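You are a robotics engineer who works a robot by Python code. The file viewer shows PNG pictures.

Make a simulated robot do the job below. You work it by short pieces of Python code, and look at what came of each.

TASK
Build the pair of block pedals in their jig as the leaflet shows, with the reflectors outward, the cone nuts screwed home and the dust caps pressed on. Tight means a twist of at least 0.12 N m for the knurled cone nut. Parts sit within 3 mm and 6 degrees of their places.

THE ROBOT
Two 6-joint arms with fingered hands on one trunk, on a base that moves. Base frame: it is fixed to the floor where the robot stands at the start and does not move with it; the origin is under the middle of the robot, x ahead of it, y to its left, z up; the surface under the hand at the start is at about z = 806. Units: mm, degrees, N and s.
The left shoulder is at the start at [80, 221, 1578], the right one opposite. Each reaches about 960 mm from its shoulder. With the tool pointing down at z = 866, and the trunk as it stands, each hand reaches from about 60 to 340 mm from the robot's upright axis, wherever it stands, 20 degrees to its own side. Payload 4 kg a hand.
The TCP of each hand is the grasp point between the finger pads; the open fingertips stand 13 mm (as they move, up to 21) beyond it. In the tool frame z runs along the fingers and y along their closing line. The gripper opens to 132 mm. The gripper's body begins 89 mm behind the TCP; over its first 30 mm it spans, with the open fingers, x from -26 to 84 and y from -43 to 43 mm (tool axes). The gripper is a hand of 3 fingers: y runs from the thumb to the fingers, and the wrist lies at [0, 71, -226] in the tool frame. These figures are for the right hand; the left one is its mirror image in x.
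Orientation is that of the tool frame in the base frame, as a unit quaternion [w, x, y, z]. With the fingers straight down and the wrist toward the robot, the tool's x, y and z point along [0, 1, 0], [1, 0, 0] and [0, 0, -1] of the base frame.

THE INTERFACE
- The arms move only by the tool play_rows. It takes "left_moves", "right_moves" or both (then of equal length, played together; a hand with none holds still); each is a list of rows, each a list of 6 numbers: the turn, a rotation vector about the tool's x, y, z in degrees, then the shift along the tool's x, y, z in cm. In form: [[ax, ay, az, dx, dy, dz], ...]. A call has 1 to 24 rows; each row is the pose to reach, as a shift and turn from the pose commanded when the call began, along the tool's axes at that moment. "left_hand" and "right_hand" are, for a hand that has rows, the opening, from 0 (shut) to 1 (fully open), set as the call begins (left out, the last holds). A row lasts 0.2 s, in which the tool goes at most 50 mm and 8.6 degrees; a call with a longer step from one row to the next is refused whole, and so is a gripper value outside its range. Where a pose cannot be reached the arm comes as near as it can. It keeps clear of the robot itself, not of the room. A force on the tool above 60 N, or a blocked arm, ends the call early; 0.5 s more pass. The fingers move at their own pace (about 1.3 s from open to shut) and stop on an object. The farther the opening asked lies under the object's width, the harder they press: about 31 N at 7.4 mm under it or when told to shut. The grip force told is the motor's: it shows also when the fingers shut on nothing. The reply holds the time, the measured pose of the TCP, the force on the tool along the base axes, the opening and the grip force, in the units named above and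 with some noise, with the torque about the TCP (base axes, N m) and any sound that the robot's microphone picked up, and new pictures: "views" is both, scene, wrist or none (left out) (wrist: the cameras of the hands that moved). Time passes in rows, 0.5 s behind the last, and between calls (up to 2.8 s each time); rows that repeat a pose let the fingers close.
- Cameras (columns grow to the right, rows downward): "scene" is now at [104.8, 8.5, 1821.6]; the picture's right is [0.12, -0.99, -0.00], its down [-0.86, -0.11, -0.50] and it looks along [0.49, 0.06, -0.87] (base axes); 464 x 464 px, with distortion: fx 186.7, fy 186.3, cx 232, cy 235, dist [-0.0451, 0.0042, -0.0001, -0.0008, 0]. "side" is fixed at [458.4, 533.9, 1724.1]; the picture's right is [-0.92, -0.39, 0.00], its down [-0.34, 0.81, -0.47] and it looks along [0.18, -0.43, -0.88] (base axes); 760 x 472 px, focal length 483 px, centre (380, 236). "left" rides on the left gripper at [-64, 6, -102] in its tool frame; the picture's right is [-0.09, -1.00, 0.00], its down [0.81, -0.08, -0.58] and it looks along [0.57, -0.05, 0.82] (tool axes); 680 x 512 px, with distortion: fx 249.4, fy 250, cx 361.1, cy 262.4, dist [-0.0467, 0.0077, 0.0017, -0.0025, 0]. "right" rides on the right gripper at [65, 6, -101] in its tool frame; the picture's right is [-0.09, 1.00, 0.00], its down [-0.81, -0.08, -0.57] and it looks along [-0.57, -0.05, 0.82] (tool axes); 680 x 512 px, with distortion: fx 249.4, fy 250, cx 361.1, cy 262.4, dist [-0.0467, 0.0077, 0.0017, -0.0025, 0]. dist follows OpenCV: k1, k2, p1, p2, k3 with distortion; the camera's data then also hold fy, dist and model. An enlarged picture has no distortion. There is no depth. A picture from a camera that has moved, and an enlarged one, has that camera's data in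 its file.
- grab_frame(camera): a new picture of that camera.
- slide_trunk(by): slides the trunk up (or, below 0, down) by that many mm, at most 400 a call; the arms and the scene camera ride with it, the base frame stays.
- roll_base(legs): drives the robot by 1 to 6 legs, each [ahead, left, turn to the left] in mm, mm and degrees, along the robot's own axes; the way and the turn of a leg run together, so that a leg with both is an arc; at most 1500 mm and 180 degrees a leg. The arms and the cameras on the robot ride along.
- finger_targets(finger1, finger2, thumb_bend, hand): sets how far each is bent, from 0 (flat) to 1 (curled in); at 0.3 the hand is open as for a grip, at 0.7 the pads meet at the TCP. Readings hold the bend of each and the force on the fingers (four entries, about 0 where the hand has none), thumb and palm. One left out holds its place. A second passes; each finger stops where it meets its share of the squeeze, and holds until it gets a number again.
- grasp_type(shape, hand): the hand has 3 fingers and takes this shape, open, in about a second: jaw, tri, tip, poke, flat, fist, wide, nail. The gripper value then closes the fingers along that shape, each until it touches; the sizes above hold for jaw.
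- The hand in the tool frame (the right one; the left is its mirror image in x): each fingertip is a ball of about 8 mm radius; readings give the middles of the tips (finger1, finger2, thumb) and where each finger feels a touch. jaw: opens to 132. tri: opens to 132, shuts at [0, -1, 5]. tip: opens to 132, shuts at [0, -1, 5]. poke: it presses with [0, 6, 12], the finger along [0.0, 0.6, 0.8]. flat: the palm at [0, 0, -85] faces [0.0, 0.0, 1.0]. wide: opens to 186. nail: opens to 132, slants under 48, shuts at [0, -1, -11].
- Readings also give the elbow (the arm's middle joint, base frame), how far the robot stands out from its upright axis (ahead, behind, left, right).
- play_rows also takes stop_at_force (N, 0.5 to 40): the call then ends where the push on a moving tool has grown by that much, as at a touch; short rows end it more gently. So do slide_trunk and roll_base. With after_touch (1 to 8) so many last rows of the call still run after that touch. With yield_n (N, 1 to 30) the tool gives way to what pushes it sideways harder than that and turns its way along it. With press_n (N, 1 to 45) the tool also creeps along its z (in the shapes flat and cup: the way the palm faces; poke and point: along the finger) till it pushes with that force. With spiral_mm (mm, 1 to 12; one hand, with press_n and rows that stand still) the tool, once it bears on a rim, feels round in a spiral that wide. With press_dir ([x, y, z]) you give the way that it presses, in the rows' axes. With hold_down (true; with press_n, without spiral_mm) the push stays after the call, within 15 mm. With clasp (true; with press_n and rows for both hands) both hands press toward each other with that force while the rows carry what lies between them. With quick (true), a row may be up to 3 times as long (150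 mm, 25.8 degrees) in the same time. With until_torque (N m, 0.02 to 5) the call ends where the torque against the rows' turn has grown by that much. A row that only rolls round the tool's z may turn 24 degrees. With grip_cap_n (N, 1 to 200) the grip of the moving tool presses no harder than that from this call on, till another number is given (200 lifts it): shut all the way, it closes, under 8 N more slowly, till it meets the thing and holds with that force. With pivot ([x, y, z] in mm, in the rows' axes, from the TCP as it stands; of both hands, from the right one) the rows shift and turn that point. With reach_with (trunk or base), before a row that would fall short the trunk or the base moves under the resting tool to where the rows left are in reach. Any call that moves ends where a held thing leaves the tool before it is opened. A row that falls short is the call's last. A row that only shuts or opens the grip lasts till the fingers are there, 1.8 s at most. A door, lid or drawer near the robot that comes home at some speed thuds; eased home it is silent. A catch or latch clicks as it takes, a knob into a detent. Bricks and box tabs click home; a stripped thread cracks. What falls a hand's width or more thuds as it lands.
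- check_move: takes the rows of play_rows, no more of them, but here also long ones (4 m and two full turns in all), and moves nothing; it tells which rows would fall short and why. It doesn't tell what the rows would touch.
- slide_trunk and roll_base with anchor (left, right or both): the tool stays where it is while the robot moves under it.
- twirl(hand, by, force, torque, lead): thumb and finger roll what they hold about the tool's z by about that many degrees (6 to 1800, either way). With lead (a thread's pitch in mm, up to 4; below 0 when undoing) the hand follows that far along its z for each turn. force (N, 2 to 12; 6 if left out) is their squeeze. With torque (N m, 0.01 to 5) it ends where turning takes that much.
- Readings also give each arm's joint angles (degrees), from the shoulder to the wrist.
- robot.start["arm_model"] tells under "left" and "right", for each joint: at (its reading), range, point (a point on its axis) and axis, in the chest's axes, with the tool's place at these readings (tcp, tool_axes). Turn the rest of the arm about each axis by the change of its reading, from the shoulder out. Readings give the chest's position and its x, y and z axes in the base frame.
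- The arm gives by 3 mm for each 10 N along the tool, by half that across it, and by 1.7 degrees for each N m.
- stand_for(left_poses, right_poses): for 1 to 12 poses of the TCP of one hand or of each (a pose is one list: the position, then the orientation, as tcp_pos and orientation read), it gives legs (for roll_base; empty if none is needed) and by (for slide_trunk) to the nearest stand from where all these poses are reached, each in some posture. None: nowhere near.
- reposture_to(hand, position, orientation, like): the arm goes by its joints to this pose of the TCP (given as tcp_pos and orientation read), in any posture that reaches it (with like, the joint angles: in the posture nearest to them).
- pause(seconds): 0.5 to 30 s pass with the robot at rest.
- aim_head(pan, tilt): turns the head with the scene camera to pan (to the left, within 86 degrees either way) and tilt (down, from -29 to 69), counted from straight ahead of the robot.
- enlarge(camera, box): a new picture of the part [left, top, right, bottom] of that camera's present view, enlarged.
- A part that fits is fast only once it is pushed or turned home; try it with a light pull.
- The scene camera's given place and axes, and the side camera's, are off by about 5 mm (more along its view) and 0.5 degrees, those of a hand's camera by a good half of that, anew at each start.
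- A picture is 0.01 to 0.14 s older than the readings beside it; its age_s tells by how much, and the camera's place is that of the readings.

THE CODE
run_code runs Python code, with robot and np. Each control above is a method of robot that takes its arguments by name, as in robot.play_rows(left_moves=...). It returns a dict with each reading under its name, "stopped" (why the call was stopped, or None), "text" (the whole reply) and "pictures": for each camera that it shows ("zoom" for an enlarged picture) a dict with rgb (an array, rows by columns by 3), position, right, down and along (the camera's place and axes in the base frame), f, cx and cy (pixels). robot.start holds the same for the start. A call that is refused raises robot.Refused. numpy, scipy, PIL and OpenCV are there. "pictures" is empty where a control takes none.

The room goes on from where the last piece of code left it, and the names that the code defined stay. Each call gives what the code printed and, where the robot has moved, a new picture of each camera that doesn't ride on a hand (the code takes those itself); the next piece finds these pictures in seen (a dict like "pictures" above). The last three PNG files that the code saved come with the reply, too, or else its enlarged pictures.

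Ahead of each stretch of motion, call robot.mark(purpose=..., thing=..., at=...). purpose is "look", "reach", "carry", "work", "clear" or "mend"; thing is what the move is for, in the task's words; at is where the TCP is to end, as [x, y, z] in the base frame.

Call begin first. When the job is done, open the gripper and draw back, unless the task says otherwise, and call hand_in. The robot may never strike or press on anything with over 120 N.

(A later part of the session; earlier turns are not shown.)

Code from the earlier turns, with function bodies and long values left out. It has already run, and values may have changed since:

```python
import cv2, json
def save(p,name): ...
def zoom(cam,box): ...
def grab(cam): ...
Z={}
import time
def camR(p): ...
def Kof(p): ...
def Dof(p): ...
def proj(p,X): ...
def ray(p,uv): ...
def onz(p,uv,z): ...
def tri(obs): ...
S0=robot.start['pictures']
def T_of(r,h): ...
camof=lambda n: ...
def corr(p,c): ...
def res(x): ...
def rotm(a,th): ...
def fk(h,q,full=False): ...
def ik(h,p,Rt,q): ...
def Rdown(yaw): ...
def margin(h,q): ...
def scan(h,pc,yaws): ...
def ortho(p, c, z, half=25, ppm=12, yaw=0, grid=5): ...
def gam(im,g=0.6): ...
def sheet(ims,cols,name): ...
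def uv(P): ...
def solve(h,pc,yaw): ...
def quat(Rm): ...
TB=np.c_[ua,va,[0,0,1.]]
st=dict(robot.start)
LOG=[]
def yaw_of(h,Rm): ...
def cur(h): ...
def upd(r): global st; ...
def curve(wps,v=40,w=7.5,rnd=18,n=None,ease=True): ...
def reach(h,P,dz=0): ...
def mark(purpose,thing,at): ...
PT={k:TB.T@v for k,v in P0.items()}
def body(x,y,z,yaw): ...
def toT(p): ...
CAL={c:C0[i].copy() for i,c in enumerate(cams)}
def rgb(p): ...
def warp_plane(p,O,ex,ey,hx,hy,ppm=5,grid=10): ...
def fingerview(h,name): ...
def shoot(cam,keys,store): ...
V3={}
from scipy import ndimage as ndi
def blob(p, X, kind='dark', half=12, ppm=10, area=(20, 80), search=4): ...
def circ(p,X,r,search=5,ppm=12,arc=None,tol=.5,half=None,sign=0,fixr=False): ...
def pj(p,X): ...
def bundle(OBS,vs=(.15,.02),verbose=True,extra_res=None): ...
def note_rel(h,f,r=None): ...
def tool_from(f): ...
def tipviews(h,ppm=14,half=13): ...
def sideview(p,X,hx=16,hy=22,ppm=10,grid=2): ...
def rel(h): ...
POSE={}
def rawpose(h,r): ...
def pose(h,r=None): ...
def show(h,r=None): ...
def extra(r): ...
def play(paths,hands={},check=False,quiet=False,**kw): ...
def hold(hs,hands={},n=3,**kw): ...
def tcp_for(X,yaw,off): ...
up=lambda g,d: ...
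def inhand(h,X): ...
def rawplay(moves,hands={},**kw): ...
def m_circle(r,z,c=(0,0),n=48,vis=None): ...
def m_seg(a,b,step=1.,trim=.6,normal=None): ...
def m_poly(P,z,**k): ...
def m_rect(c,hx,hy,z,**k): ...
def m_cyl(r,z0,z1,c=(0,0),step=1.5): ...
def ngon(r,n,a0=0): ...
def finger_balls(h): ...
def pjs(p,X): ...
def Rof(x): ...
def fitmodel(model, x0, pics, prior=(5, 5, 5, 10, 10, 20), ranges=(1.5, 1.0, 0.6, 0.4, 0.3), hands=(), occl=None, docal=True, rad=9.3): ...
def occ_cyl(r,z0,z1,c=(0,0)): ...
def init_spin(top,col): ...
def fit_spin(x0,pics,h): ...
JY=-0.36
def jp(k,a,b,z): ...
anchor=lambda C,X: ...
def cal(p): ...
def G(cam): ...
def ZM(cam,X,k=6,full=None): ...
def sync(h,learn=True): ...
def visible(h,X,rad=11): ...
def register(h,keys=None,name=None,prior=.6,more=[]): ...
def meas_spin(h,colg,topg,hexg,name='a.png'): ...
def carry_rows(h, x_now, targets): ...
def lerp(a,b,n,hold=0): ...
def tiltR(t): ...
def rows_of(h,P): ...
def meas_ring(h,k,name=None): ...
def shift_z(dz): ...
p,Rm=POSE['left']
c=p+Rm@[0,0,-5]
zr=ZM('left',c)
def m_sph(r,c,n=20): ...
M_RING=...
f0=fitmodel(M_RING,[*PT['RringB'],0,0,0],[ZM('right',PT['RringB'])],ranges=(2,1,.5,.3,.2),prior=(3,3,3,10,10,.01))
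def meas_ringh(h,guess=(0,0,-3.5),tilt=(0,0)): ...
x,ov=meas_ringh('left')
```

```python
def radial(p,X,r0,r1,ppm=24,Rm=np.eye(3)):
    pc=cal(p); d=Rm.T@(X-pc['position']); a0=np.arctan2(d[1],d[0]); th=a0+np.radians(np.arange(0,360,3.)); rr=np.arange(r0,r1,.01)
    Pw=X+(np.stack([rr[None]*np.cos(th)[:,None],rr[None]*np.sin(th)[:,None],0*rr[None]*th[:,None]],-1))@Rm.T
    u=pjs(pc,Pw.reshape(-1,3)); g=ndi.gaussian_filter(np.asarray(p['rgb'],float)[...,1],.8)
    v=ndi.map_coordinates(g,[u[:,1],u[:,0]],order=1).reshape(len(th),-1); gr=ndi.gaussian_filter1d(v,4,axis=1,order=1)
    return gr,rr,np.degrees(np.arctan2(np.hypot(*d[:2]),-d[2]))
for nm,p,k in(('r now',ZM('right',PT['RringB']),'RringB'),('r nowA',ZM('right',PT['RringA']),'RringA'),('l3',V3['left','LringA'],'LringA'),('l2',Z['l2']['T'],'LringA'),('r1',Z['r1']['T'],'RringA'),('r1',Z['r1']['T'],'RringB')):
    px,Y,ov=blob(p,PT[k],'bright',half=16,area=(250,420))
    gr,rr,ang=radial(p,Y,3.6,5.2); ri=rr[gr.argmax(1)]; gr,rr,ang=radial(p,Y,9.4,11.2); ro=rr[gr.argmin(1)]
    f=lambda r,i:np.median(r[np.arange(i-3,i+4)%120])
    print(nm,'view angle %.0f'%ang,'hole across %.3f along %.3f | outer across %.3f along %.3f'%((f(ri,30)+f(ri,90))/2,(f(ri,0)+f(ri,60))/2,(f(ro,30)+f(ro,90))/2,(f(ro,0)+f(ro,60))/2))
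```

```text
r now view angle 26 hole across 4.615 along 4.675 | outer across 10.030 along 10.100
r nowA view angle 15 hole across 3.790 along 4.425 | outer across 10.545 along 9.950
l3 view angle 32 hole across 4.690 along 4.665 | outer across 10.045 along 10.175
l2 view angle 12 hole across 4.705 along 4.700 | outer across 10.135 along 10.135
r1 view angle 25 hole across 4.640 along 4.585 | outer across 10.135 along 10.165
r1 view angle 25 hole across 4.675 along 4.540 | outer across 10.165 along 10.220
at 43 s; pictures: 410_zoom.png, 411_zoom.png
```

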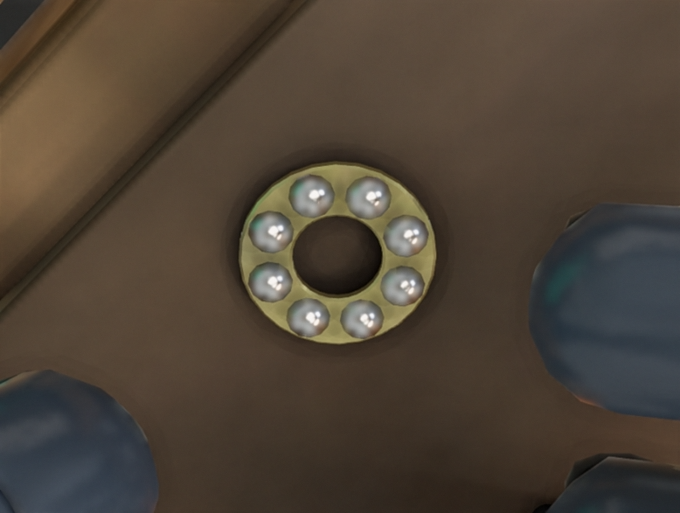

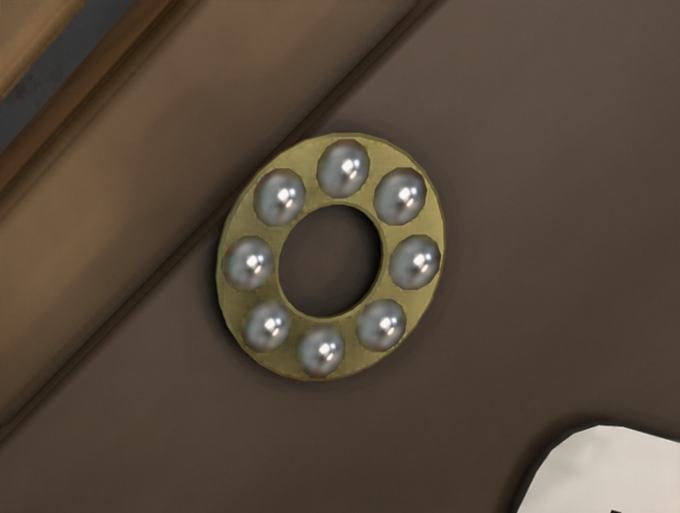

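```python
M_RING=[m_circle(10.03,.2,n=72,vis='far'),m_circle(10.03,-.2,n=72,vis='near'),m_circle(4.63,.1,n=48,vis='near'),m_circle(4.63,-.1,n=48,vis='far')]
x,ov=meas_ringh('left')
TOP={'left':np.array([674.15,239.75,907.5]),'right':np.array([670.85,101.0,907.9])}
c=cur('left'); hv=tcp_for(TOP['left']+[0,0,24],-180.3,[-.3,-.3,-4])
pl=curve([c,up(c,40),np.r_[c[:2]*.4+hv[:2]*.6,hv[2]+2,-150],hv],v=32,w=7,rnd=40)
print(len(pl),reach('left',pl))
mark('carry','left ball ring',PT['JL']+[0,0,3])
r=play({'left':pl}); register('left')
def meas_top(h,k,guess=None,z=None):
    g=np.array(TOP[k] if guess is None else guess,float); zt=ZM(h,g); o=circ(zt,g,3.93,search=4.5,sign=-1)
    f=fitmodel(m_poly(ngon(4,12),0,step=.3,trim=.2),[*o['X'],0,0,JY],[zt],hands=[h],ranges=(.5,.3,.2,.15),prior=(2,2,.05,.01,.01,3),rad=8.6)
    print('top',f['x'],f['inl'],'r',o['r'],'from seat',f['x'][:3]-PT['JL' if k=='left' else 'JR']); return f['x'][:3],f['ov'][0]
x,ov=meas_ringh('left'); t,ov2=meas_top('left','left'); sheet([ov,ov2],2,'a.png')
```

```text
ring [581.72 401.58 835.36  -6.02  -2.39  -0.  ] [0.26 0.03 0.39 0.65 0.54 0.01] [69] in hand [-0.96 -0.39 -5.15] axis in hand [-2.4  -6.22]
16 25/4 23/4 25/4 28/4 30/4 32/4 35/4 37/4 40/4 39/2 40/2 37/5 31/5 25/5 20/5 18/5
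left [673.05 239.72 928.51] yaw -180.30 tilt [-0.   -0.38] F [-0.3 -0.1 -0.3] T [ 0.02 -0.01  0.02] gap 8.2 grip 4.8 ff [2.8, 2.0, 0.0, 0.0, 3.7, 0.0] 
   tips [[-11.6, 12.8, -10.6], [11.9, 12.0, -10.8], [0.2, -12.3, -12.7]] q [-23.0, -7.0, 103.0, -16.0, -60.0, -154.0] chest z 1528.3 stopped: None
   miss [-0.8   0.27  1.01  0.  ]
  >> left_touch: [[-7.1, 6.6, -2.4], [6.5, 7.4, -2.7], [3.2, -9.5, -3.4]]
register left 6 pts shift [-1.46 -0.32 -1.21] res 1.3 tool [671.59 239.4  927.31]
ring [671.61 240.25 932.05   0.04   2.6   -0.  ] [0.03 0.24 0.35 0.45 0.55 0.01] [74] in hand [-0.82 -0.01 -4.75] axis in hand [ 0.4 -2.6]
top [674.25 239.79 907.5    0.     0.    -0.06] [88] r 4.097239202161412 from seat [ 2.26 -0.89 80.24]
at 47 s; pictures: scene, side, a.png
```

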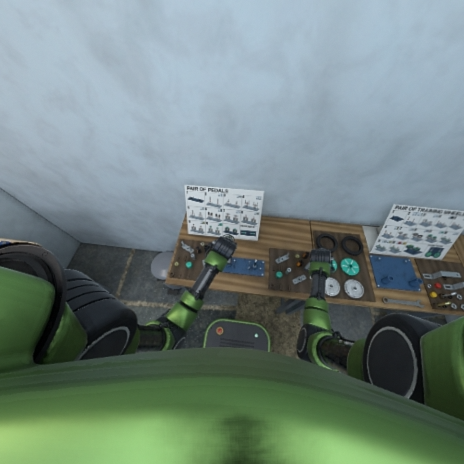

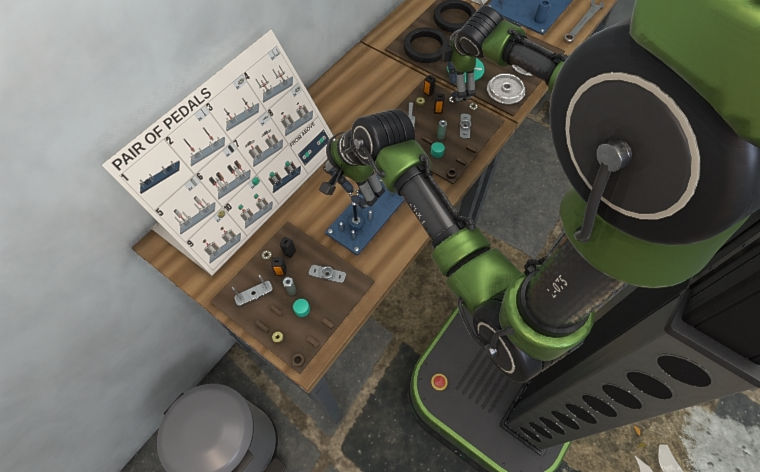

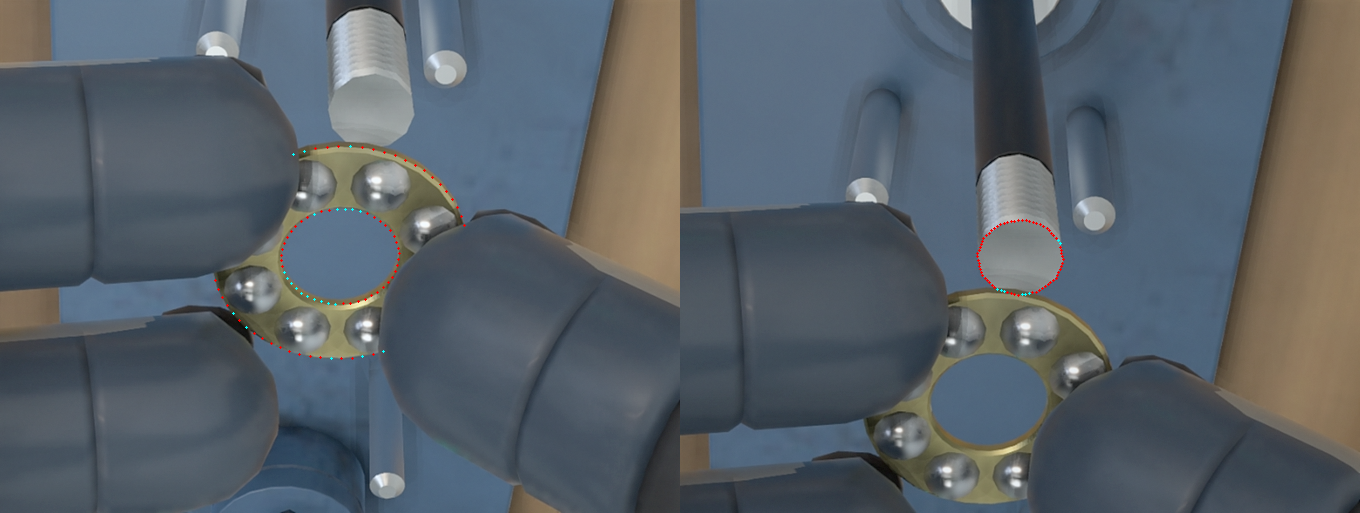

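```python
def shift(h,d,n=4,hold=0,lead=1.,**kw):
    # straight move by d (table frame); the sideways part is done in the first share `lead` of the rows
    Rm=POSE[h][1]; d=np.array(d,float); t=np.arange(1,n+1)/n; e=lambda t:.5*t+.5*(3*t*t-2*t**3)
    rows=[np.r_[0,0,0,Rm.T@np.r_[d[:2]*e(min(1,k/lead)),d[2]*e(k)]/10] for k in t]
    return rawplay({h:rows+[rows[-1]]*hold},**kw)
TOP['left']=t
d=t+[.2,0,5]-x[:3]
r=shift('left',d,n=4,lead=.75); register('left')
x,ov=meas_ringh('left',guess=(-.8,0,-4.7)); print('ring - top',x[:3]-TOP['left'])
sheet([ov,rgb(ZM('side',TOP['left']))],2,'a.png')
```

```text
left [677.45 240.73 907.94] yaw -180.29 tilt [-0.04 -0.43] F [-0.1 -0.6 -0.5] T [-0.    0.02 -0.01] gap 7.3 grip 4.7 ff [2.5, 2.8, 0.0, 0.0, 4.0, 0.0] 
   tips [[-11.9, 12.0, -10.5], [11.8, 12.1, -10.1], [1.0, -11.1, -12.9]] q [-22.0, -6.0, 99.0, -16.0, -57.0, -153.0] chest z 1528.3 stopped: None
  >> left_touch: [[-6.6, 6.5, -3.6], [6.9, 6.5, -3.2], [2.3, -9.5, -4.1]]
register left 6 pts shift [-0.88 -1.26  0.45] res 1.1 tool [676.57 239.47 908.39]
ring [675.87 240.33 912.65  -1.16   0.28  -0.  ] [0.03 0.3  0.44 0.52 0.65 0.01] [67] in hand [-0.82  0.7  -4.27] axis in hand [-0.73 -0.24]
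ring - top [1.62 0.54 5.15]
at 48 s; pictures: scene, side, a.png
```

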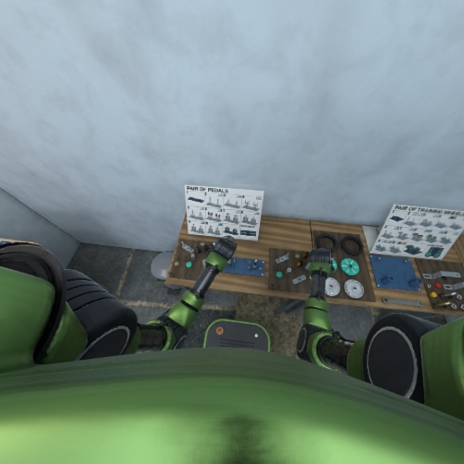

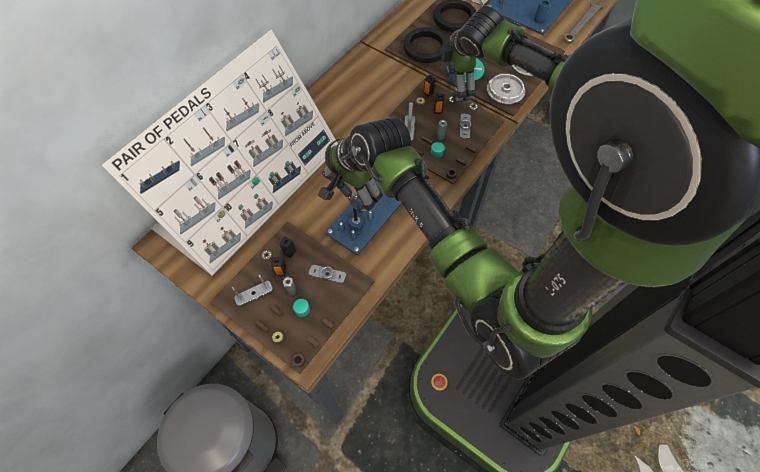

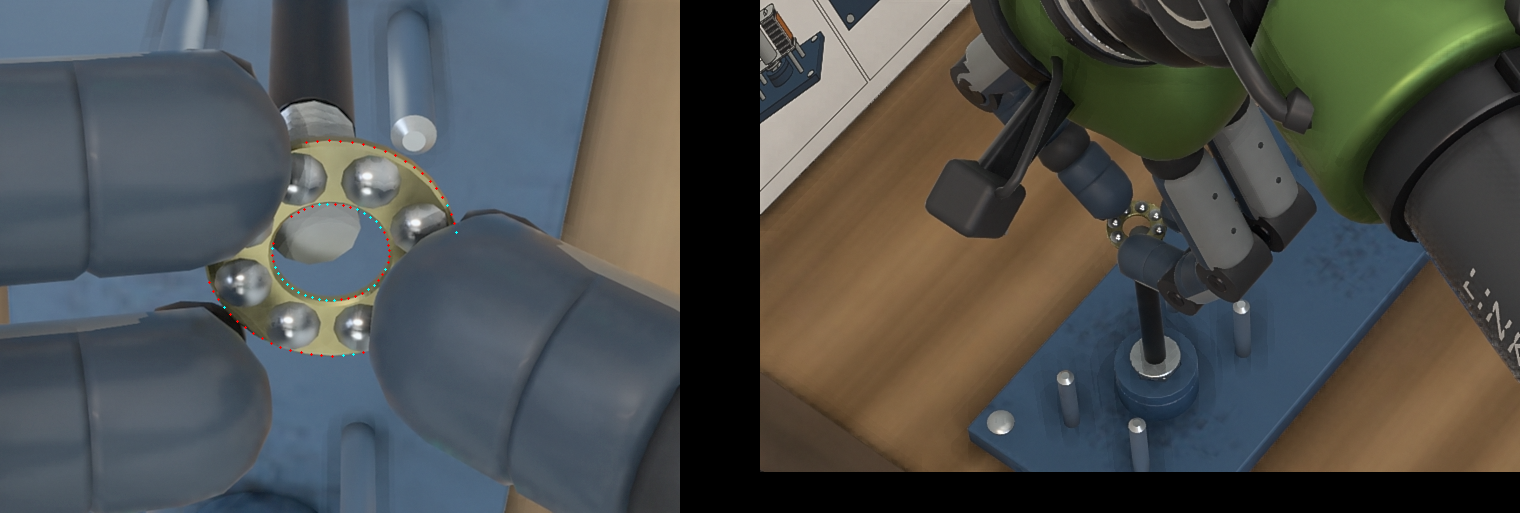

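```python
sync('left',False); register('left')
x,ov=meas_ringh('left',guess=(-.8,.7,-4.7)); print('ring - top',x[:3]-TOP['left'])
save({'rgb':ov},'a.png')
print([ (l.get('time_s'),np.round(TB.T@np.array(l['left_tcp_pos']),1).tolist()) for l in LOG[-3:]])
```

```text
register left 6 pts shift [-0.88 -1.26  0.45] res 1.1 tool [676.57 239.47 908.39]
ring [675.86 240.32 912.66  -1.22   0.25  -0.  ] [0.03 0.3  0.44 0.52 0.64 0.01] [74] in hand [-0.81  0.72 -4.28] axis in hand [-0.79 -0.2 ]
ring - top [1.61 0.53 5.16]
[(43.4, [582.6, 401.3, 829.7]), (47.1, [673.2, 239.6, 928.6]), (48.4, [677.6, 240.4, 908.5])]
at 48 s; pictures: a.png
```

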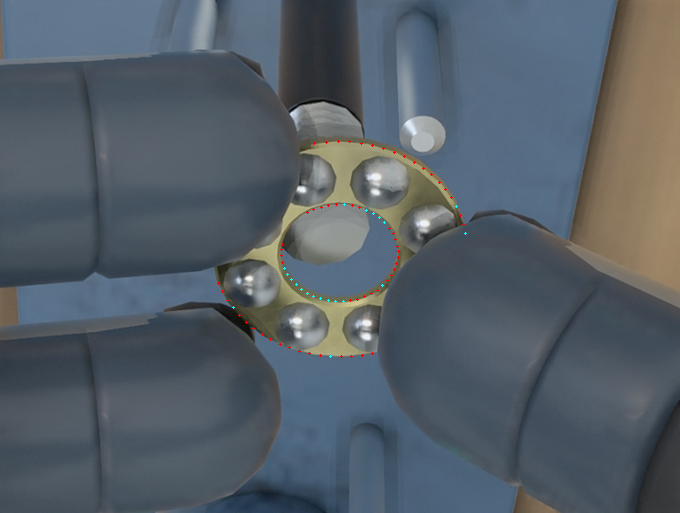

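```python
d=TOP['left']+[.2,0,3.2]-x[:3]; print(d)
r=shift('left',d,n=2,hold=1); register('left')
x,ov=meas_ringh('left',guess=(-.8,.7,-4.5)); print('ring - top',x[:3]-TOP['left'])
save({'rgb':ov},'a.png')
```

```text
[-1.41 -0.53 -1.96]
left [675.05 238.52 906.13] yaw -180.22 tilt [-0.06 -0.41] F [ 0.3 -0.   0.5] T [-0.03 -0.01  0.01] gap 7.3 grip 4.6 ff [2.5, 2.8, 0.0, 0.0, 4.0, 0.0] 
   tips [[-11.9, 12.0, -10.5], [11.8, 12.1, -10.1], [1.0, -11.1, -12.9]] q [-22.0, -6.0, 99.0, -17.0, -56.0, -153.0] chest z 1528.3 stopped: None
  >> left_touch: [[-7.2, 7.0, -3.1], [8.3, 6.8, -2.9], [2.9, -8.5, -4.3]]
register left 6 pts shift [-0.31  0.16  0.84] res 1.9 tool [674.74 238.67 906.97]
ring [674.09 239.51 911.14  -1.22   0.32  -0.  ] [0.04 0.31 0.45 0.53 0.62 0.01] [81] in hand [-0.81  0.65 -4.18] axis in hand [-0.81 -0.26]
ring - top [-0.16 -0.28  3.64]
at 49 s; pictures: scene, side, a.png
```

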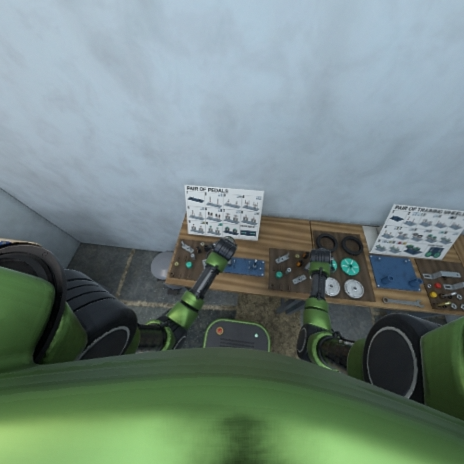

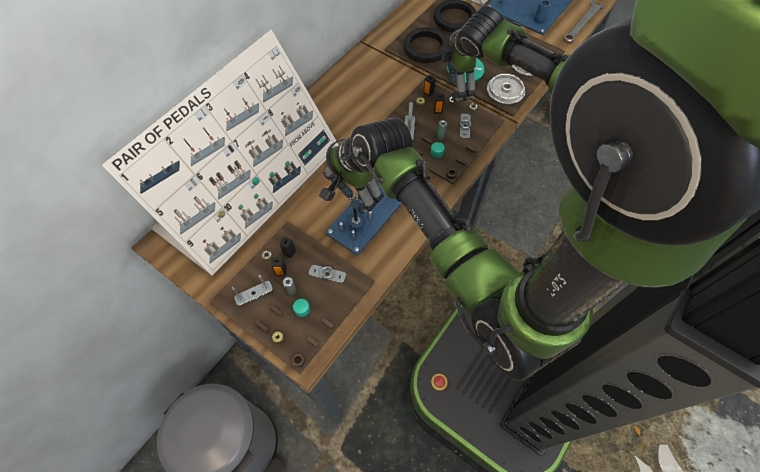

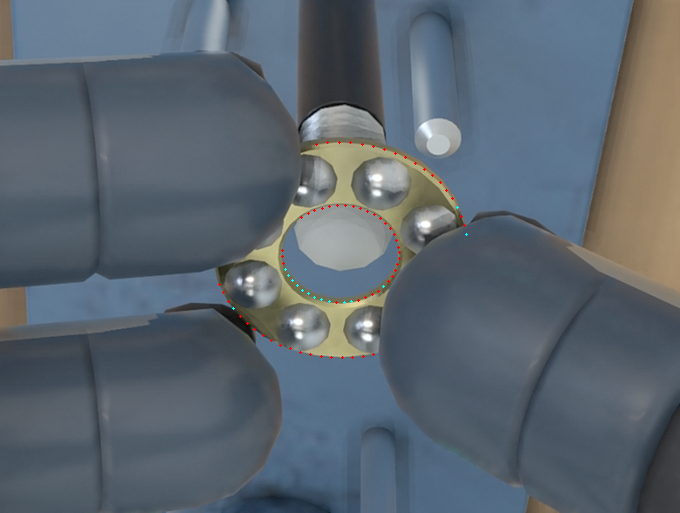

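```python
def slide(h,x,top,base,zs,off=(0,0),**kw):
    # take a held part (now at x) down the line top->base through the heights zs
    Rm=POSE[h][1]; rows=[]
    for z in zs:
        k=np.clip((top[2]-z)/(top[2]-base[2]),0,1); q=np.r_[top[:2]+(base[:2]-top[:2])*k+off,z]; rows.append(np.r_[0,0,0,Rm.T@(q-x[:3])/10])
    return rawplay({h:rows},**kw)
BASE={'left':PT['JL']+[-.2,.1,4.6],'right':PT['JR']+[-.15,-.1,4.6]}
zs=list(np.arange(909.5,897,-2))+list(np.linspace(894,837,12))+[835,833.5,832]
mark('carry','left ball ring',PT['JL']+[0,0,3])
r=slide('left',x,TOP['left'],BASE['left'],zs,off=(.15,-.1),stop_at_force=2.5); register('left')
x,ov=meas_ringh('left',guess=(-.8,.7,-4.5)); print('ring - base',x[:3]-BASE['left'])
sheet([ov,rgb(ZM('side',x[:3]))],2,'a.png')
```

```text
left [673.11 240.44 831.32] yaw -180.27 tilt [-0.06 -0.39] F [0.8 0.4 0.8] T [ 0.02  0.03 -0.01] gap 7.5 grip 4.7 ff [2.0, 2.7, 0.0, 0.0, 3.8, 0.0] 
   tips [[-11.9, 12.0, -10.5], [12.4, 12.3, -11.2], [1.0, -11.1, -12.9]] q [-22.0, -5.0, 85.0, -20.0, -44.0, -147.0] chest z 1528.3 stopped: stopped in row 22 (left hand): the force on the tool changed by as much as was asked; the commanded pose now lies on the row's line, as far along as the tool got
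  >> left_touch: [[-6.9, 6.8, -3.0], [6.5, 7.4, -2.9], [1.4, -8.8, -3.8]]
  >> stopped in row 22 (left hand): the force on the tool changed by as much as was asked; the commanded pose now lies on the row's line, as far along as the tool got
register left 3 pts shift [-1.11 -0.52  0.39] res 0.3 tool [672.   239.92 831.7 ]
ring [671.51 241.87 837.54   0.91   0.39  -0.  ] [0.05 0.38 0.55 0.74 0.79 0.01] [48] in hand [-1.91  0.5  -5.85] axis in hand [ 1.3  -0.34]
ring - base [-0.28  1.09  5.68]
at 54 s; pictures: scene, side, a.png
```

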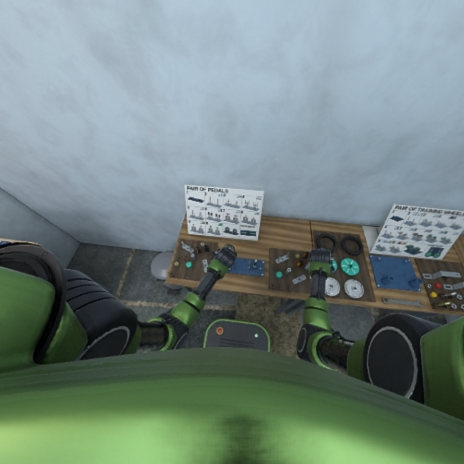

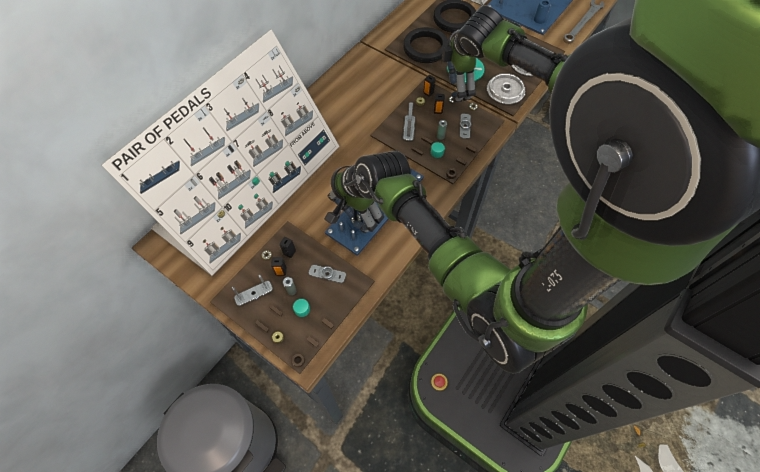

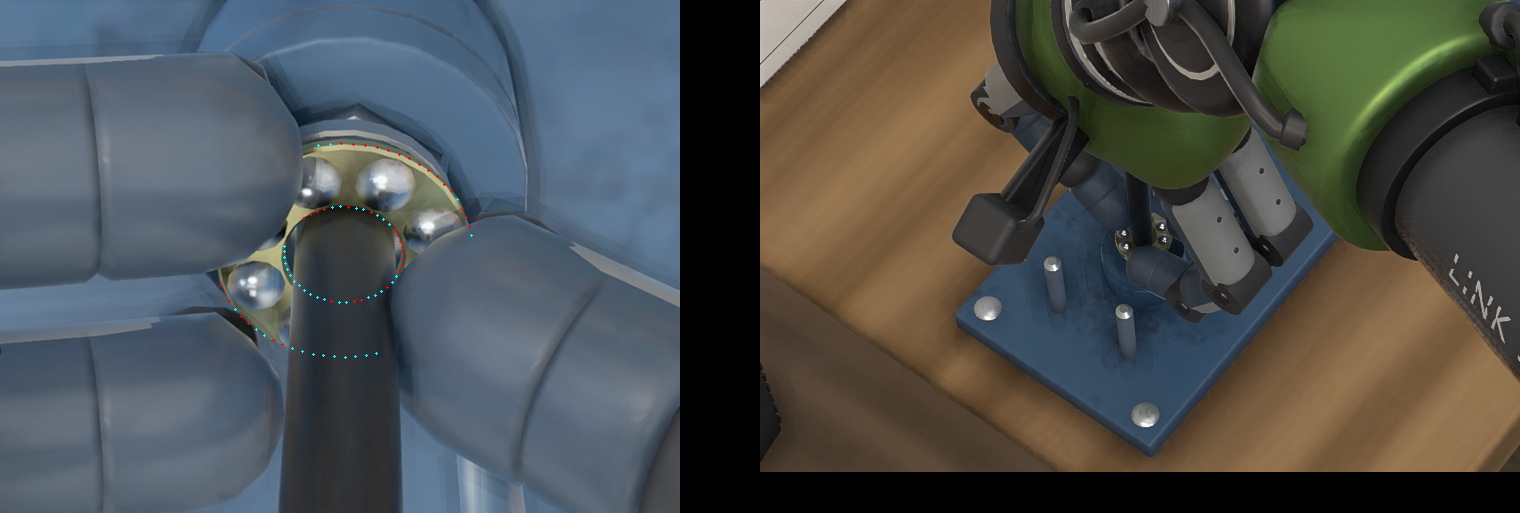

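```python
YR,_=meas_ring('right','RringB')
gR=tcp_for([*YR[:2],807.5],140,[0,.5,0]); pr=curve([cur('right'),gR],n=6)
c=cur('left'); hvL=np.r_[PT['Linner'][:2]+[-6,-22],888,-52]
pl=np.vstack([c,curve([c,up(c,24),c+[0,48,46,12],hvL],v=30,w=7.9,rnd=14,n=23)])
print(np.abs(np.diff(pl,axis=0)).max(0),reach('left',pl))
for dz in(0,-15,-30): print(dz,reach('left',curve([cur('left'),hvL,np.r_[PT['Linner'][:2],875,-30],np.r_[PT['Linner'][:2],804,-26.3]],n=30,ease=False),dz).split()[-8:])
print(pl[:9])
save({'rgb':np.zeros((8,8,3))},'a.png')
```

```text
RringB [-0.06  0.    0.  ] in hand [-1.46  0.63 29.78]
[ 3.49 21.59 17.4   6.25] 24/5 23/5 24/5 27/5 32/5 38/5 43/5 48/5 48/4 45/4 42/4 38/4 35/4 32/4 29/4 26/4 23/4 21/4 18/4 15/4 13/4 11/4 9/4 9/4
0 ['10/4', '8/4', '7/4', '6/4', '5/4', '8/4', '15/4', 'xx']
-15 ['8/4', '6/4', '5/4', '4/4', '3/4', '5/4', '10/4', '20/4']
-30 ['6/4', '4/4', '2/4', '1/4', '0/4', '2/4', '7/4', '14/4']
[[ 672.    239.92  831.7  -180.27]
 [ 672.    239.99  844.76 -180.26]
 [ 672.    254.01  862.16 -176.75]
 [ 672.    275.6   872.05 -171.35]
 [ 673.75  292.64  877.92 -165.17]
 [ 677.22  302.37  878.53 -158.92]
 [ 680.7   312.02  879.09 -152.66]
 [ 684.19  321.67  879.64 -146.41]
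 [ 687.68  331.32  880.19 -140.16]]
at 54 s; pictures: a.png
```

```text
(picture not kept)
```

```python
mark('reach','right ball ring',gR)
r=play({'left':pl,'right':pr},hands={'left':38/132})
YR,_=meas_ring('right','RringB')
sheet([rgb(ZM('right',PT['RringB'],k=4)),rgb(ZM('side',PT['JL']+[0,0,30]))],2,'a.png')
```

```text
left [738.23 468.27 888.55] yaw -52.12 tilt [0.07 0.04] F [ 0.3 -0.3 -0.1] T [-0.03  0.02  0.04] gap 38.0 grip 0.0 ff [0.0, 0.1, 0.0, 0.0, 0.0, 0.0] 
   tips [[-12.7, 26.8, -10.5], [12.3, 27.5, -9.1], [-0.5, -28.1, -12.3]] q [5.0, 18.0, 66.0, -34.0, -106.0, -60.0] chest z 1528.4 stopped: None
   miss [ 1.39  0.85  0.55 -0.12]
right [ 697.93 -194.69  808.92] yaw 139.87 tilt [0.05 0.24] F [ 0.3 -0.2  0.3] T [-0.01 -0.01  0.  ] gap 29.6 grip 0.0 ff [0.1, 0.1, 0.0, 0.0, 0.0, 0.1] 
   tips [[12.5, 23.3, -10.8], [-11.5, 22.9, -11.8], [0.8, -23.7, -10.8]] q [13.0, 1.0, 76.0, -26.0, -42.0, -139.0] chest z 1528.4 stopped: None
   miss [-0.29 -0.05  1.42 -0.13]
RringB [0.08 0.16 0.  ] in hand [-0.43  0.31  0.34]
at 59 s; pictures: scene, side, a.png
```

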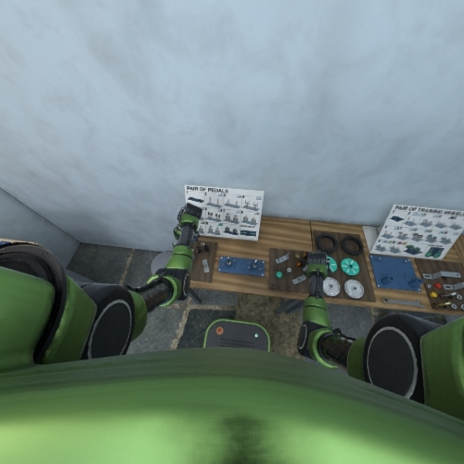

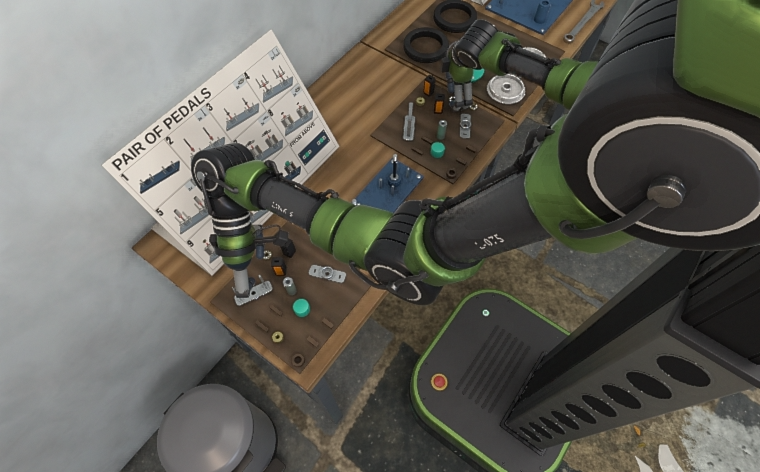

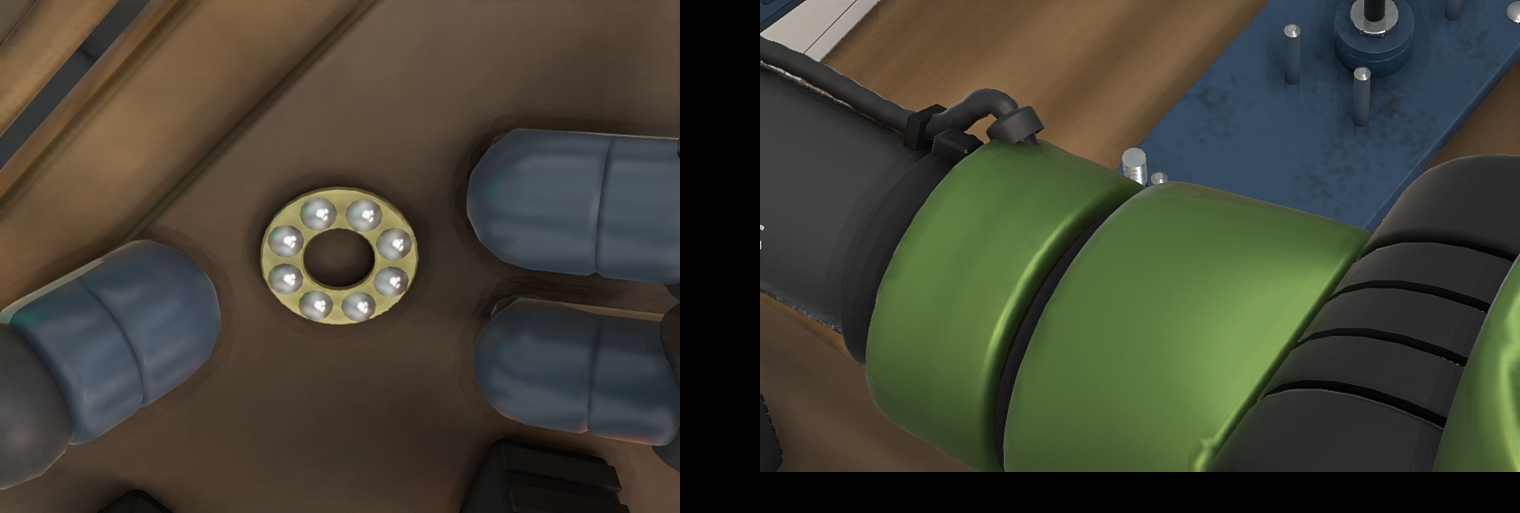

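```python
mark('reach','right ball ring',gR-[0,0,4,0])
r=rawplay({'right':[[0,0,0,-.03,0,.2]]+[[0,0,0,-.03,0,.35]]*6},press_n=3)
if max(st['right_finger forces'])>1:
    r=rawplay({'right':[[0]*6]*5},hands={'right':0},press_n=3,grip_cap_n=5)
    a=rgb(ZM('right',PT['RringB'],k=5))
    if st['right_finger_gap']>4:
        mark('carry','right ball ring',PT['JR']+[0,0,3])
        r=rawplay({'right':[[0,0,0,0,0,-z] for z in(.4,1.1,1.9,2.7)]})
        x,ov=meas_ringh('right'); sheet([a,ov],2,'a.png')
```

```text
right [ 698.45 -194.42  804.15] yaw 139.97 tilt [0.26 0.11] F [-1.   0.2  3.7] T [-0.04 -0.07  0.01] gap 30.1 grip 0.3 ff [0.0, 0.0, 0.1, 0.0, 4.2, 0.0] 
   tips [[12.5, 23.3, -10.8], [-11.5, 22.9, -11.8], [0.5, -23.7, -11.7]] q [12.0, 1.0, 74.0, -26.0, -41.0, -138.0] chest z 1529.0 stopped: None
  >> left_mean force: [-0.03, -0.1, 0.21]
  >> right_mean force: [-1.0, -0.19, 3.45]
  >> right_touch: [-, -, [1.8, -23.1, -1.0]]
right [ 698.19 -194.7   803.84] yaw 139.99 tilt [0.16 0.18] F [-0.1  0.3  2.4] T [-0.03 -0.02 -0.02] gap 9.4 grip 4.8 ff [2.4, 2.5, 0.1, 0.1, 4.6, 0.0] 
   tips [[11.9, 11.7, -11.2], [-12.0, 13.2, -11.3], [-0.1, -13.2, -12.7]] q [13.0, 1.0, 74.0, -26.0, -41.0, -138.0] chest z 1529.0 stopped: None
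  >> left_mean force: [0.23, -0.07, 0.23]
  >> right_mean force: [-0.01, 0.25, 3.42]
  >> right_touch: [[7.1, 6.9, -3.4], [-6.5, 8.7, -3.1], [-0.2, -9.1, -6.7]]
right [ 698.21 -193.21  831.87] yaw 139.94 tilt [0.12 0.29] F [0.1 0.1 0.6] T [-0.02 -0.    0.03] gap 7.6 grip 4.9 ff [2.4, 1.9, 0.0, 0.0, 3.6, 0.1] 
   tips [[12.0, 11.2, -11.1], [-12.1, 12.2, -11.2], [0.4, -12.5, -12.5]] q [12.0, -1.0, 81.0, -24.0, -46.0, -141.0] chest z 1529.0 stopped: None
  >> right_touch: [[6.6, 5.9, -2.8], [-6.5, 6.7, -3.7], [-2.4, -9.9, -2.5]]
ring [ 697.16 -193.71  836.57    7.08    7.41    0.  ] [0.18 0.18 0.4  0.69 0.64 0.01] [70] in hand [ 1.03  0.49 -4.71] axis in hand [  0.35 -10.08]
at 65 s; pictures: scene, side, a.png
```

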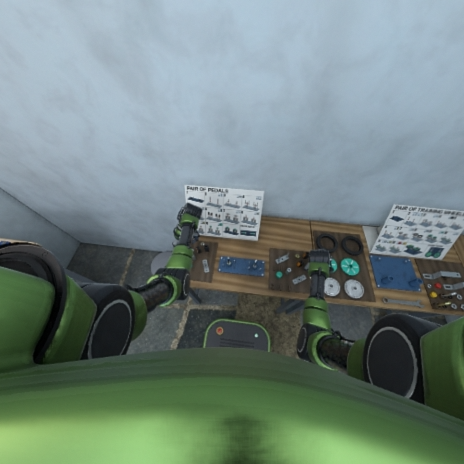

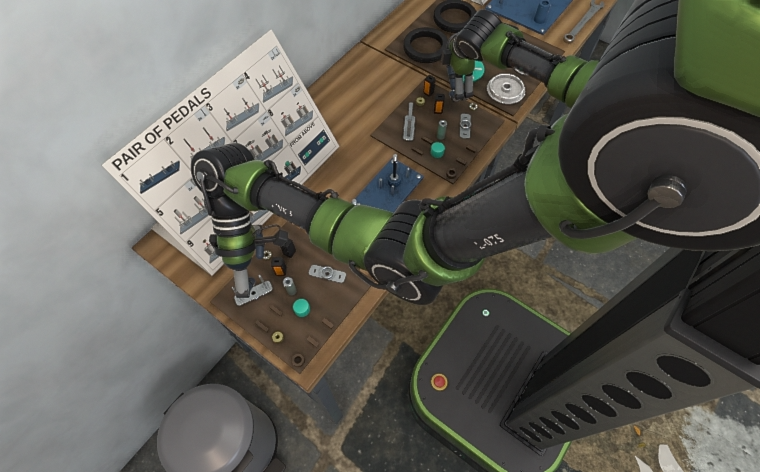

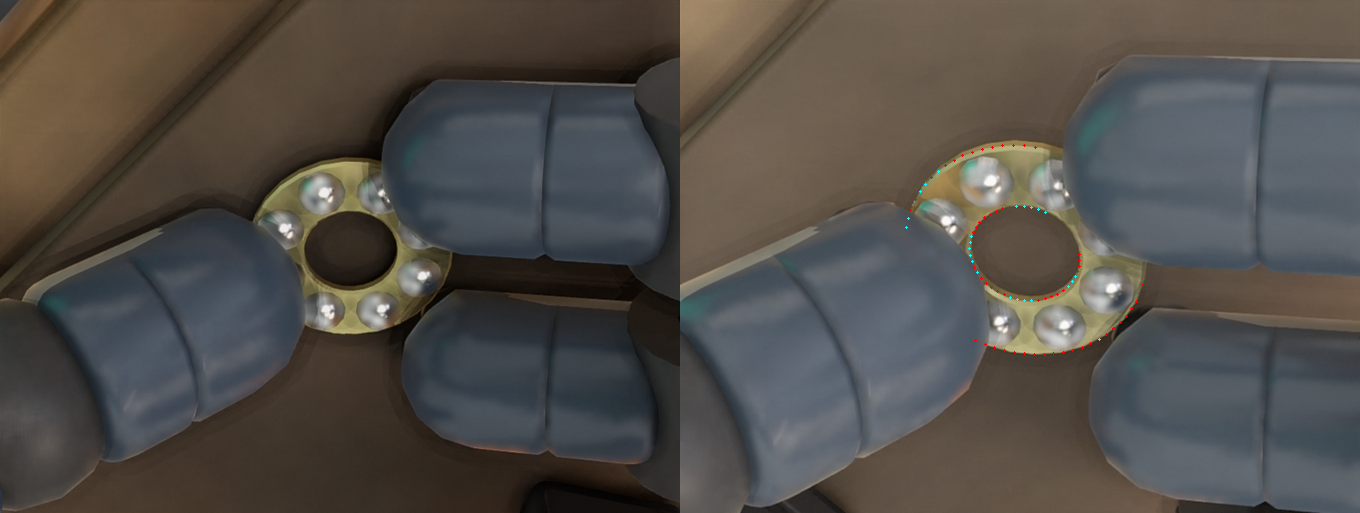

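```python
c=cur('right'); hv=tcp_for(TOP['right']+[0,0,11],179.7,[.8,.5,-4.5])
pr=curve([c,up(c,66),up(hv,14),hv],v=32,w=7,rnd=30); pr=np.vstack([pr,pr[-1]])
print(len(pr),reach('right',pr))
mark('carry','right ball ring',PT['JR']+[0,0,3])
r=play({'right':pr}); register('right')
x,ov=meas_ringh('right',guess=(.8,.5,-4.5)); print('ring - top',x[:3]-TOP['right'])
sheet([ov,rgb(ZM('right',PT['JL'],k=4))],2,'a.png')
```

```text
14 29/5 27/5 25/5 25/5 25/5 25/5 25/5 25/5 25/5 25/5 24/5 24/5 25/5 25/5
right [670.05 102.57 908.67] yaw 179.67 tilt [-0.01 -0.24] F [ 0.1  0.5 -0.1] T [-0.03  0.   -0.02] gap 7.6 grip 4.9 ff [2.2, 2.3, 0.0, 0.0, 4.0, 0.0] 
   tips [[12.0, 11.2, -11.1], [-12.1, 12.2, -11.2], [0.1, -12.4, -13.1]] q [-29.0, -4.0, 98.0, -22.0, -59.0, -146.0] chest z 1529.0 stopped: None
   miss [-1.31  0.77 -5.73 -0.03]
  >> right_touch: [[7.0, 6.2, -3.3], [-7.5, 7.1, -2.2], [-1.6, -10.0, -3.7]]
register right 7 pts shift [0.14 0.87 0.65] res 1.8 tool [670.19 103.44 909.32]
ring [669.47 103.6  912.1    2.38   7.39  -0.  ] [0.05 0.3  0.49 0.66 1.24 0.01] [36] in hand [-0.15  0.72 -2.78] axis in hand [ 2.56 -7.38]
ring - top [-1.38  2.6   4.2 ]
at 69 s; pictures: scene, side, a.png
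```

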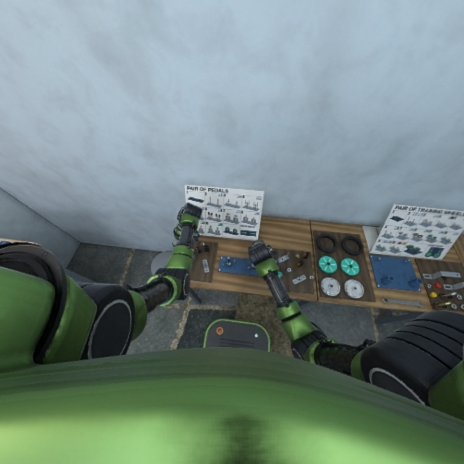

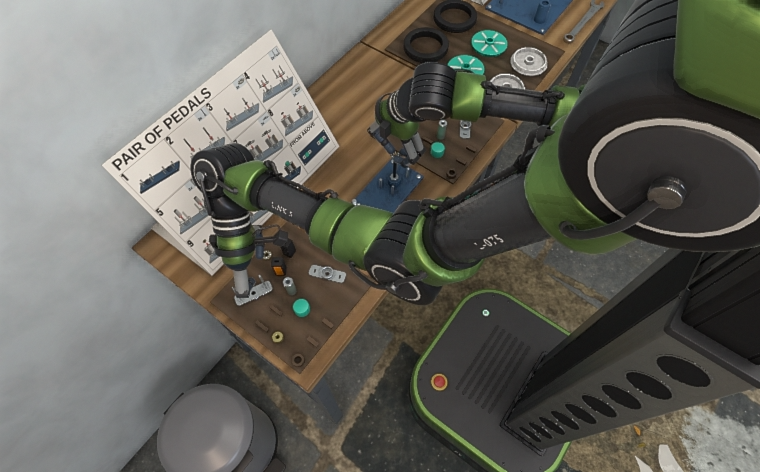

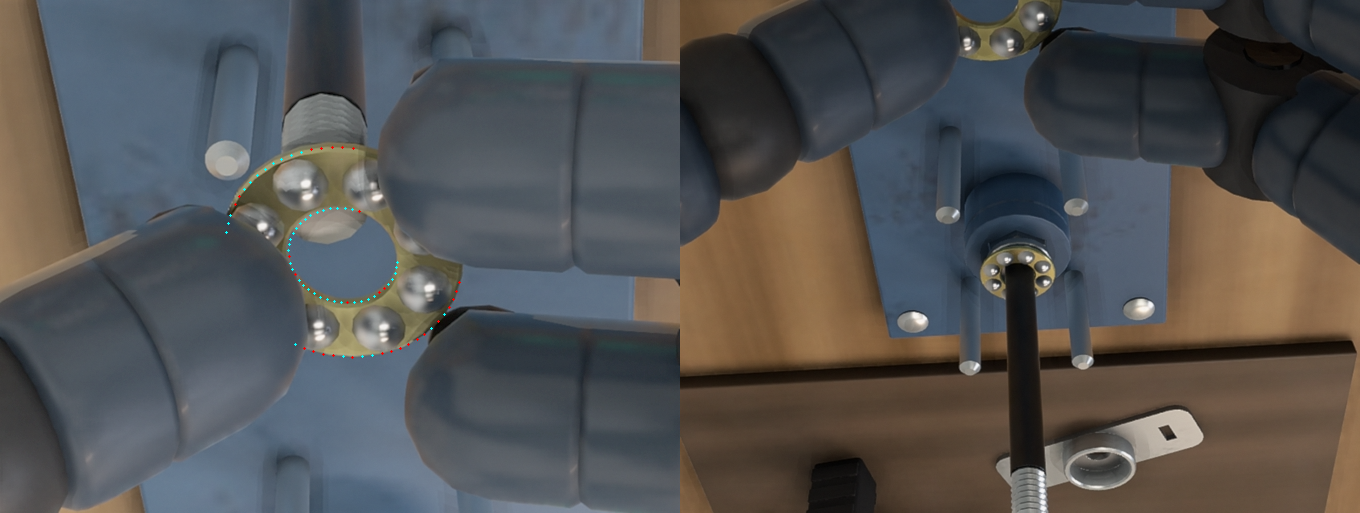

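```python
import re
def cmdpose(h):
    def F(row):
        t=robot.check_move(**{h+'_moves':[row]})['text']; m=re.search(h+r' fingertips at the last pose[^\[]*(\[\[.*?\]\])',t); return np.array(json.loads(m.group(1)))@TB
    F0=F([0]*6); ex=(F([0,0,0,300,0,0])-F0).mean(0); ey=(F([0,0,0,0,300,0])-F0).mean(0); ex/=np.linalg.norm(ex); ey/=np.linalg.norm(ey)
    u,_,vt=np.linalg.svd(np.c_[ex,ey,np.cross(ex,ey)]); Rm=u@vt
    return (F0-np.array(st[h+'_fingertips'])@Rm.T).mean(0),Rm
t0=time.time()
for h in('left','right'):
    p,Rm=cmdpose(h); print(h,'cmd',p,np.degrees(Rm[:2,2]),yaw_of(h,Rm),'actual-cmd',POSE[h][0]-p,np.degrees(POSE[h][1][:2,2]-Rm[:2,2]))
print(time.time()-t0)
def meas_ringh(h,guess=(0,0,-4.3),onspindle=False):
    p,Rm=POSE[h]; c=p+Rm@np.array(guess); zr=ZM(h,c); o=circ(zr,c,10,search=2.5,tol=.6); best=None; cp=cal(zr)['position']; d=(o['X']-cp)/np.linalg.norm(o['X']-cp)
    for X0 in(o['X'],c):
      for ty in(0,-5,-10):
        a=Rm@np.array([0,np.radians(ty),-1]); f=fitmodel(M_RING,[*X0,np.degrees(-a[1]),np.degrees(a[0]),0],[zr],hands=[h],ranges=(.7,.5,.3,.2,.15),prior=(3,3,1,6,6,.01),rad=8.8)
        if best is None or f['inl'][0]>best['inl'][0]: best=f
    f=best; x=f['x']; print('ring',x,f['sd'],f['inl'],'in hand',inhand(h,x[:3]),'axis in hand',np.degrees(Rm.T@Rof(x)[:,2])[:2]); return x,f['ov'][0]
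x,ov=meas_ringh('right',guess=(.8,.7,-4.5)); print('ring - top',x[:3]-TOP['right'])
save({'rgb':ov},'a.png')
```

```text
Traceback (most recent call last):
  File "code60", line 11, in <module>
    p,Rm=cmdpose(h); print(h,'cmd',p,np.degrees(Rm[:2,2]),yaw_of(h,Rm),'actual-cmd',POSE[h][0]-p,np.degrees(POSE[h][1][:2,2]-Rm[:2,2]))
         ~~~~~~~^^^
  File "code60", line 6, in cmdpose
    F0=F([0]*6); ex=(F([0,0,0,300,0,0])-F0).mean(0); ey=(F([0,0,0,0,300,0])-F0).mean(0); ex/=np.linalg.norm(ex); ey/=np.linalg.norm(ey)
                     ~^^^^^^^^^^^^^^^^^
  File "code60", line 5, in F
    t=robot.check_move(**{h+'_moves':[row]})['text']; m=re.search(h+r' fingertips at the last pose[^\[]*(\[\[.*?\]\])',t); return np.array(json.loads(m.group(1)))@TB
      ~~~~~~~~~~~~~~~~^^^^^^^^^^^^^^^^^^^^^^
Refused: 300 is not a number from -150 to 150
at 69 s; pictures: scene, side
```

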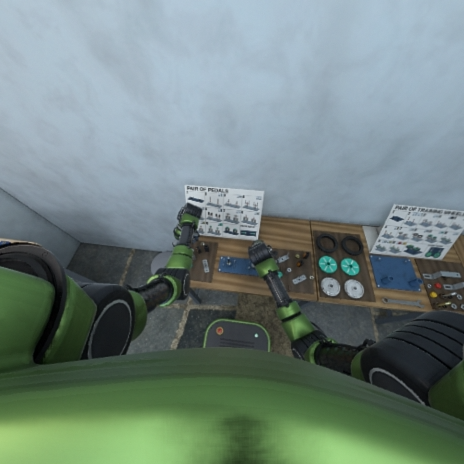

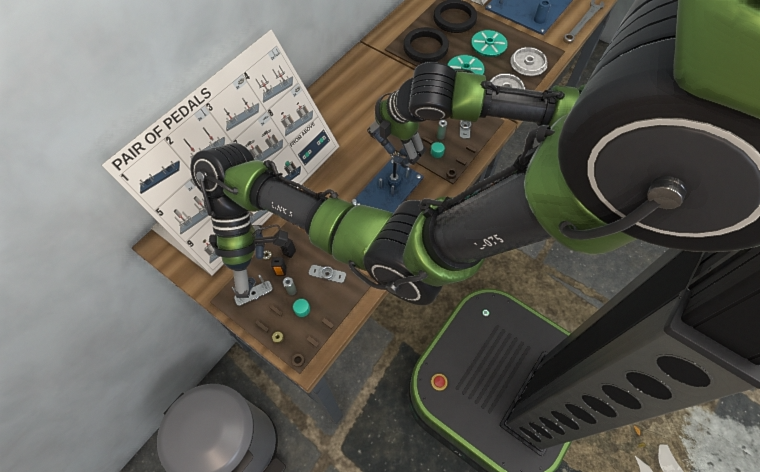

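```python
def cmdpose(h):
    def F(row):
        t=robot.check_move(**{h+'_moves':[row]})['text']; m=re.search(h+r' fingertips at the last pose[^\[]*(\[\[.*?\]\])',t); return np.array(json.loads(m.group(1)))@TB
    F0=F([0]*6); ex=(F([0,0,0,140,0,0])-F0).mean(0); ey=(F([0,0,0,0,140,0])-F0).mean(0); ex/=np.linalg.norm(ex); ey/=np.linalg.norm(ey)
    u,_,vt=np.linalg.svd(np.c_[ex,ey,np.cross(ex,ey)]); Rm=u@vt
    return (F0-np.array(st[h+'_fingertips'])@Rm.T).mean(0),Rm
t0=time.time()
for h in('left','right'):
    p,Rm=cmdpose(h); print(h,'cmd',p,np.degrees(Rm[:2,2]),yaw_of(h,Rm),'actual-cmd',POSE[h][0]-p,np.degrees(POSE[h][1][:2,2]-Rm[:2,2]))
print(time.time()-t0)
def meas_ringh(h,guess=(0,0,-4.3),onspindle=False):
    p,Rm=POSE[h]; c=p+Rm@np.array(guess); zr=ZM(h,c); o=circ(zr,c,10,search=2.5,tol=.6); best=None
    for X0 in(o['X'],c):
      for ty in(0,-5,-10):
        a=Rm@np.array([0,np.radians(ty),-1]); f=fitmodel(M_RING,[*X0,np.degrees(-a[1]),np.degrees(a[0]),0],[zr],hands=[h],ranges=(.7,.5,.3,.2,.15),prior=(3,3,1,6,6,.01),rad=8.8)
        if best is None or f['inl'][0]>best['inl'][0]: best=f
    f=best; x=f['x']; print('ring',x,f['sd'],f['inl'],'in hand',inhand(h,x[:3]),'axis in hand',np.degrees(Rm.T@Rof(x)[:,2])[:2]); return x,f['ov'][0]
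x,ov=meas_ringh('right',guess=(.8,.7,-4.5)); print('ring - top',x[:3]-TOP['right'])
save({'rgb':ov},'a.png')
```

```text
left cmd [738.17 468.03 889.38] [0.14 0.22] -52.104021368590054 actual-cmd [ 0.06  0.24 -0.83] [-0.07 -0.17]
right cmd [671.37 101.6  911.2 ] [-0.04 -0.31] 179.73177576877345 actual-cmd [-1.18  1.83 -1.88] [0.04 0.08]
3.034146785736084
ring [669.54 102.46 913.87   0.41   8.89   0.  ] [0.04 0.24 0.39 0.51 0.94 0.01] [60] in hand [ 1.    0.65 -4.55] axis in hand [ 0.59 -8.85]
ring - top [-1.31  1.46  5.97]
at 69 s; pictures: scene, side, a.png
```

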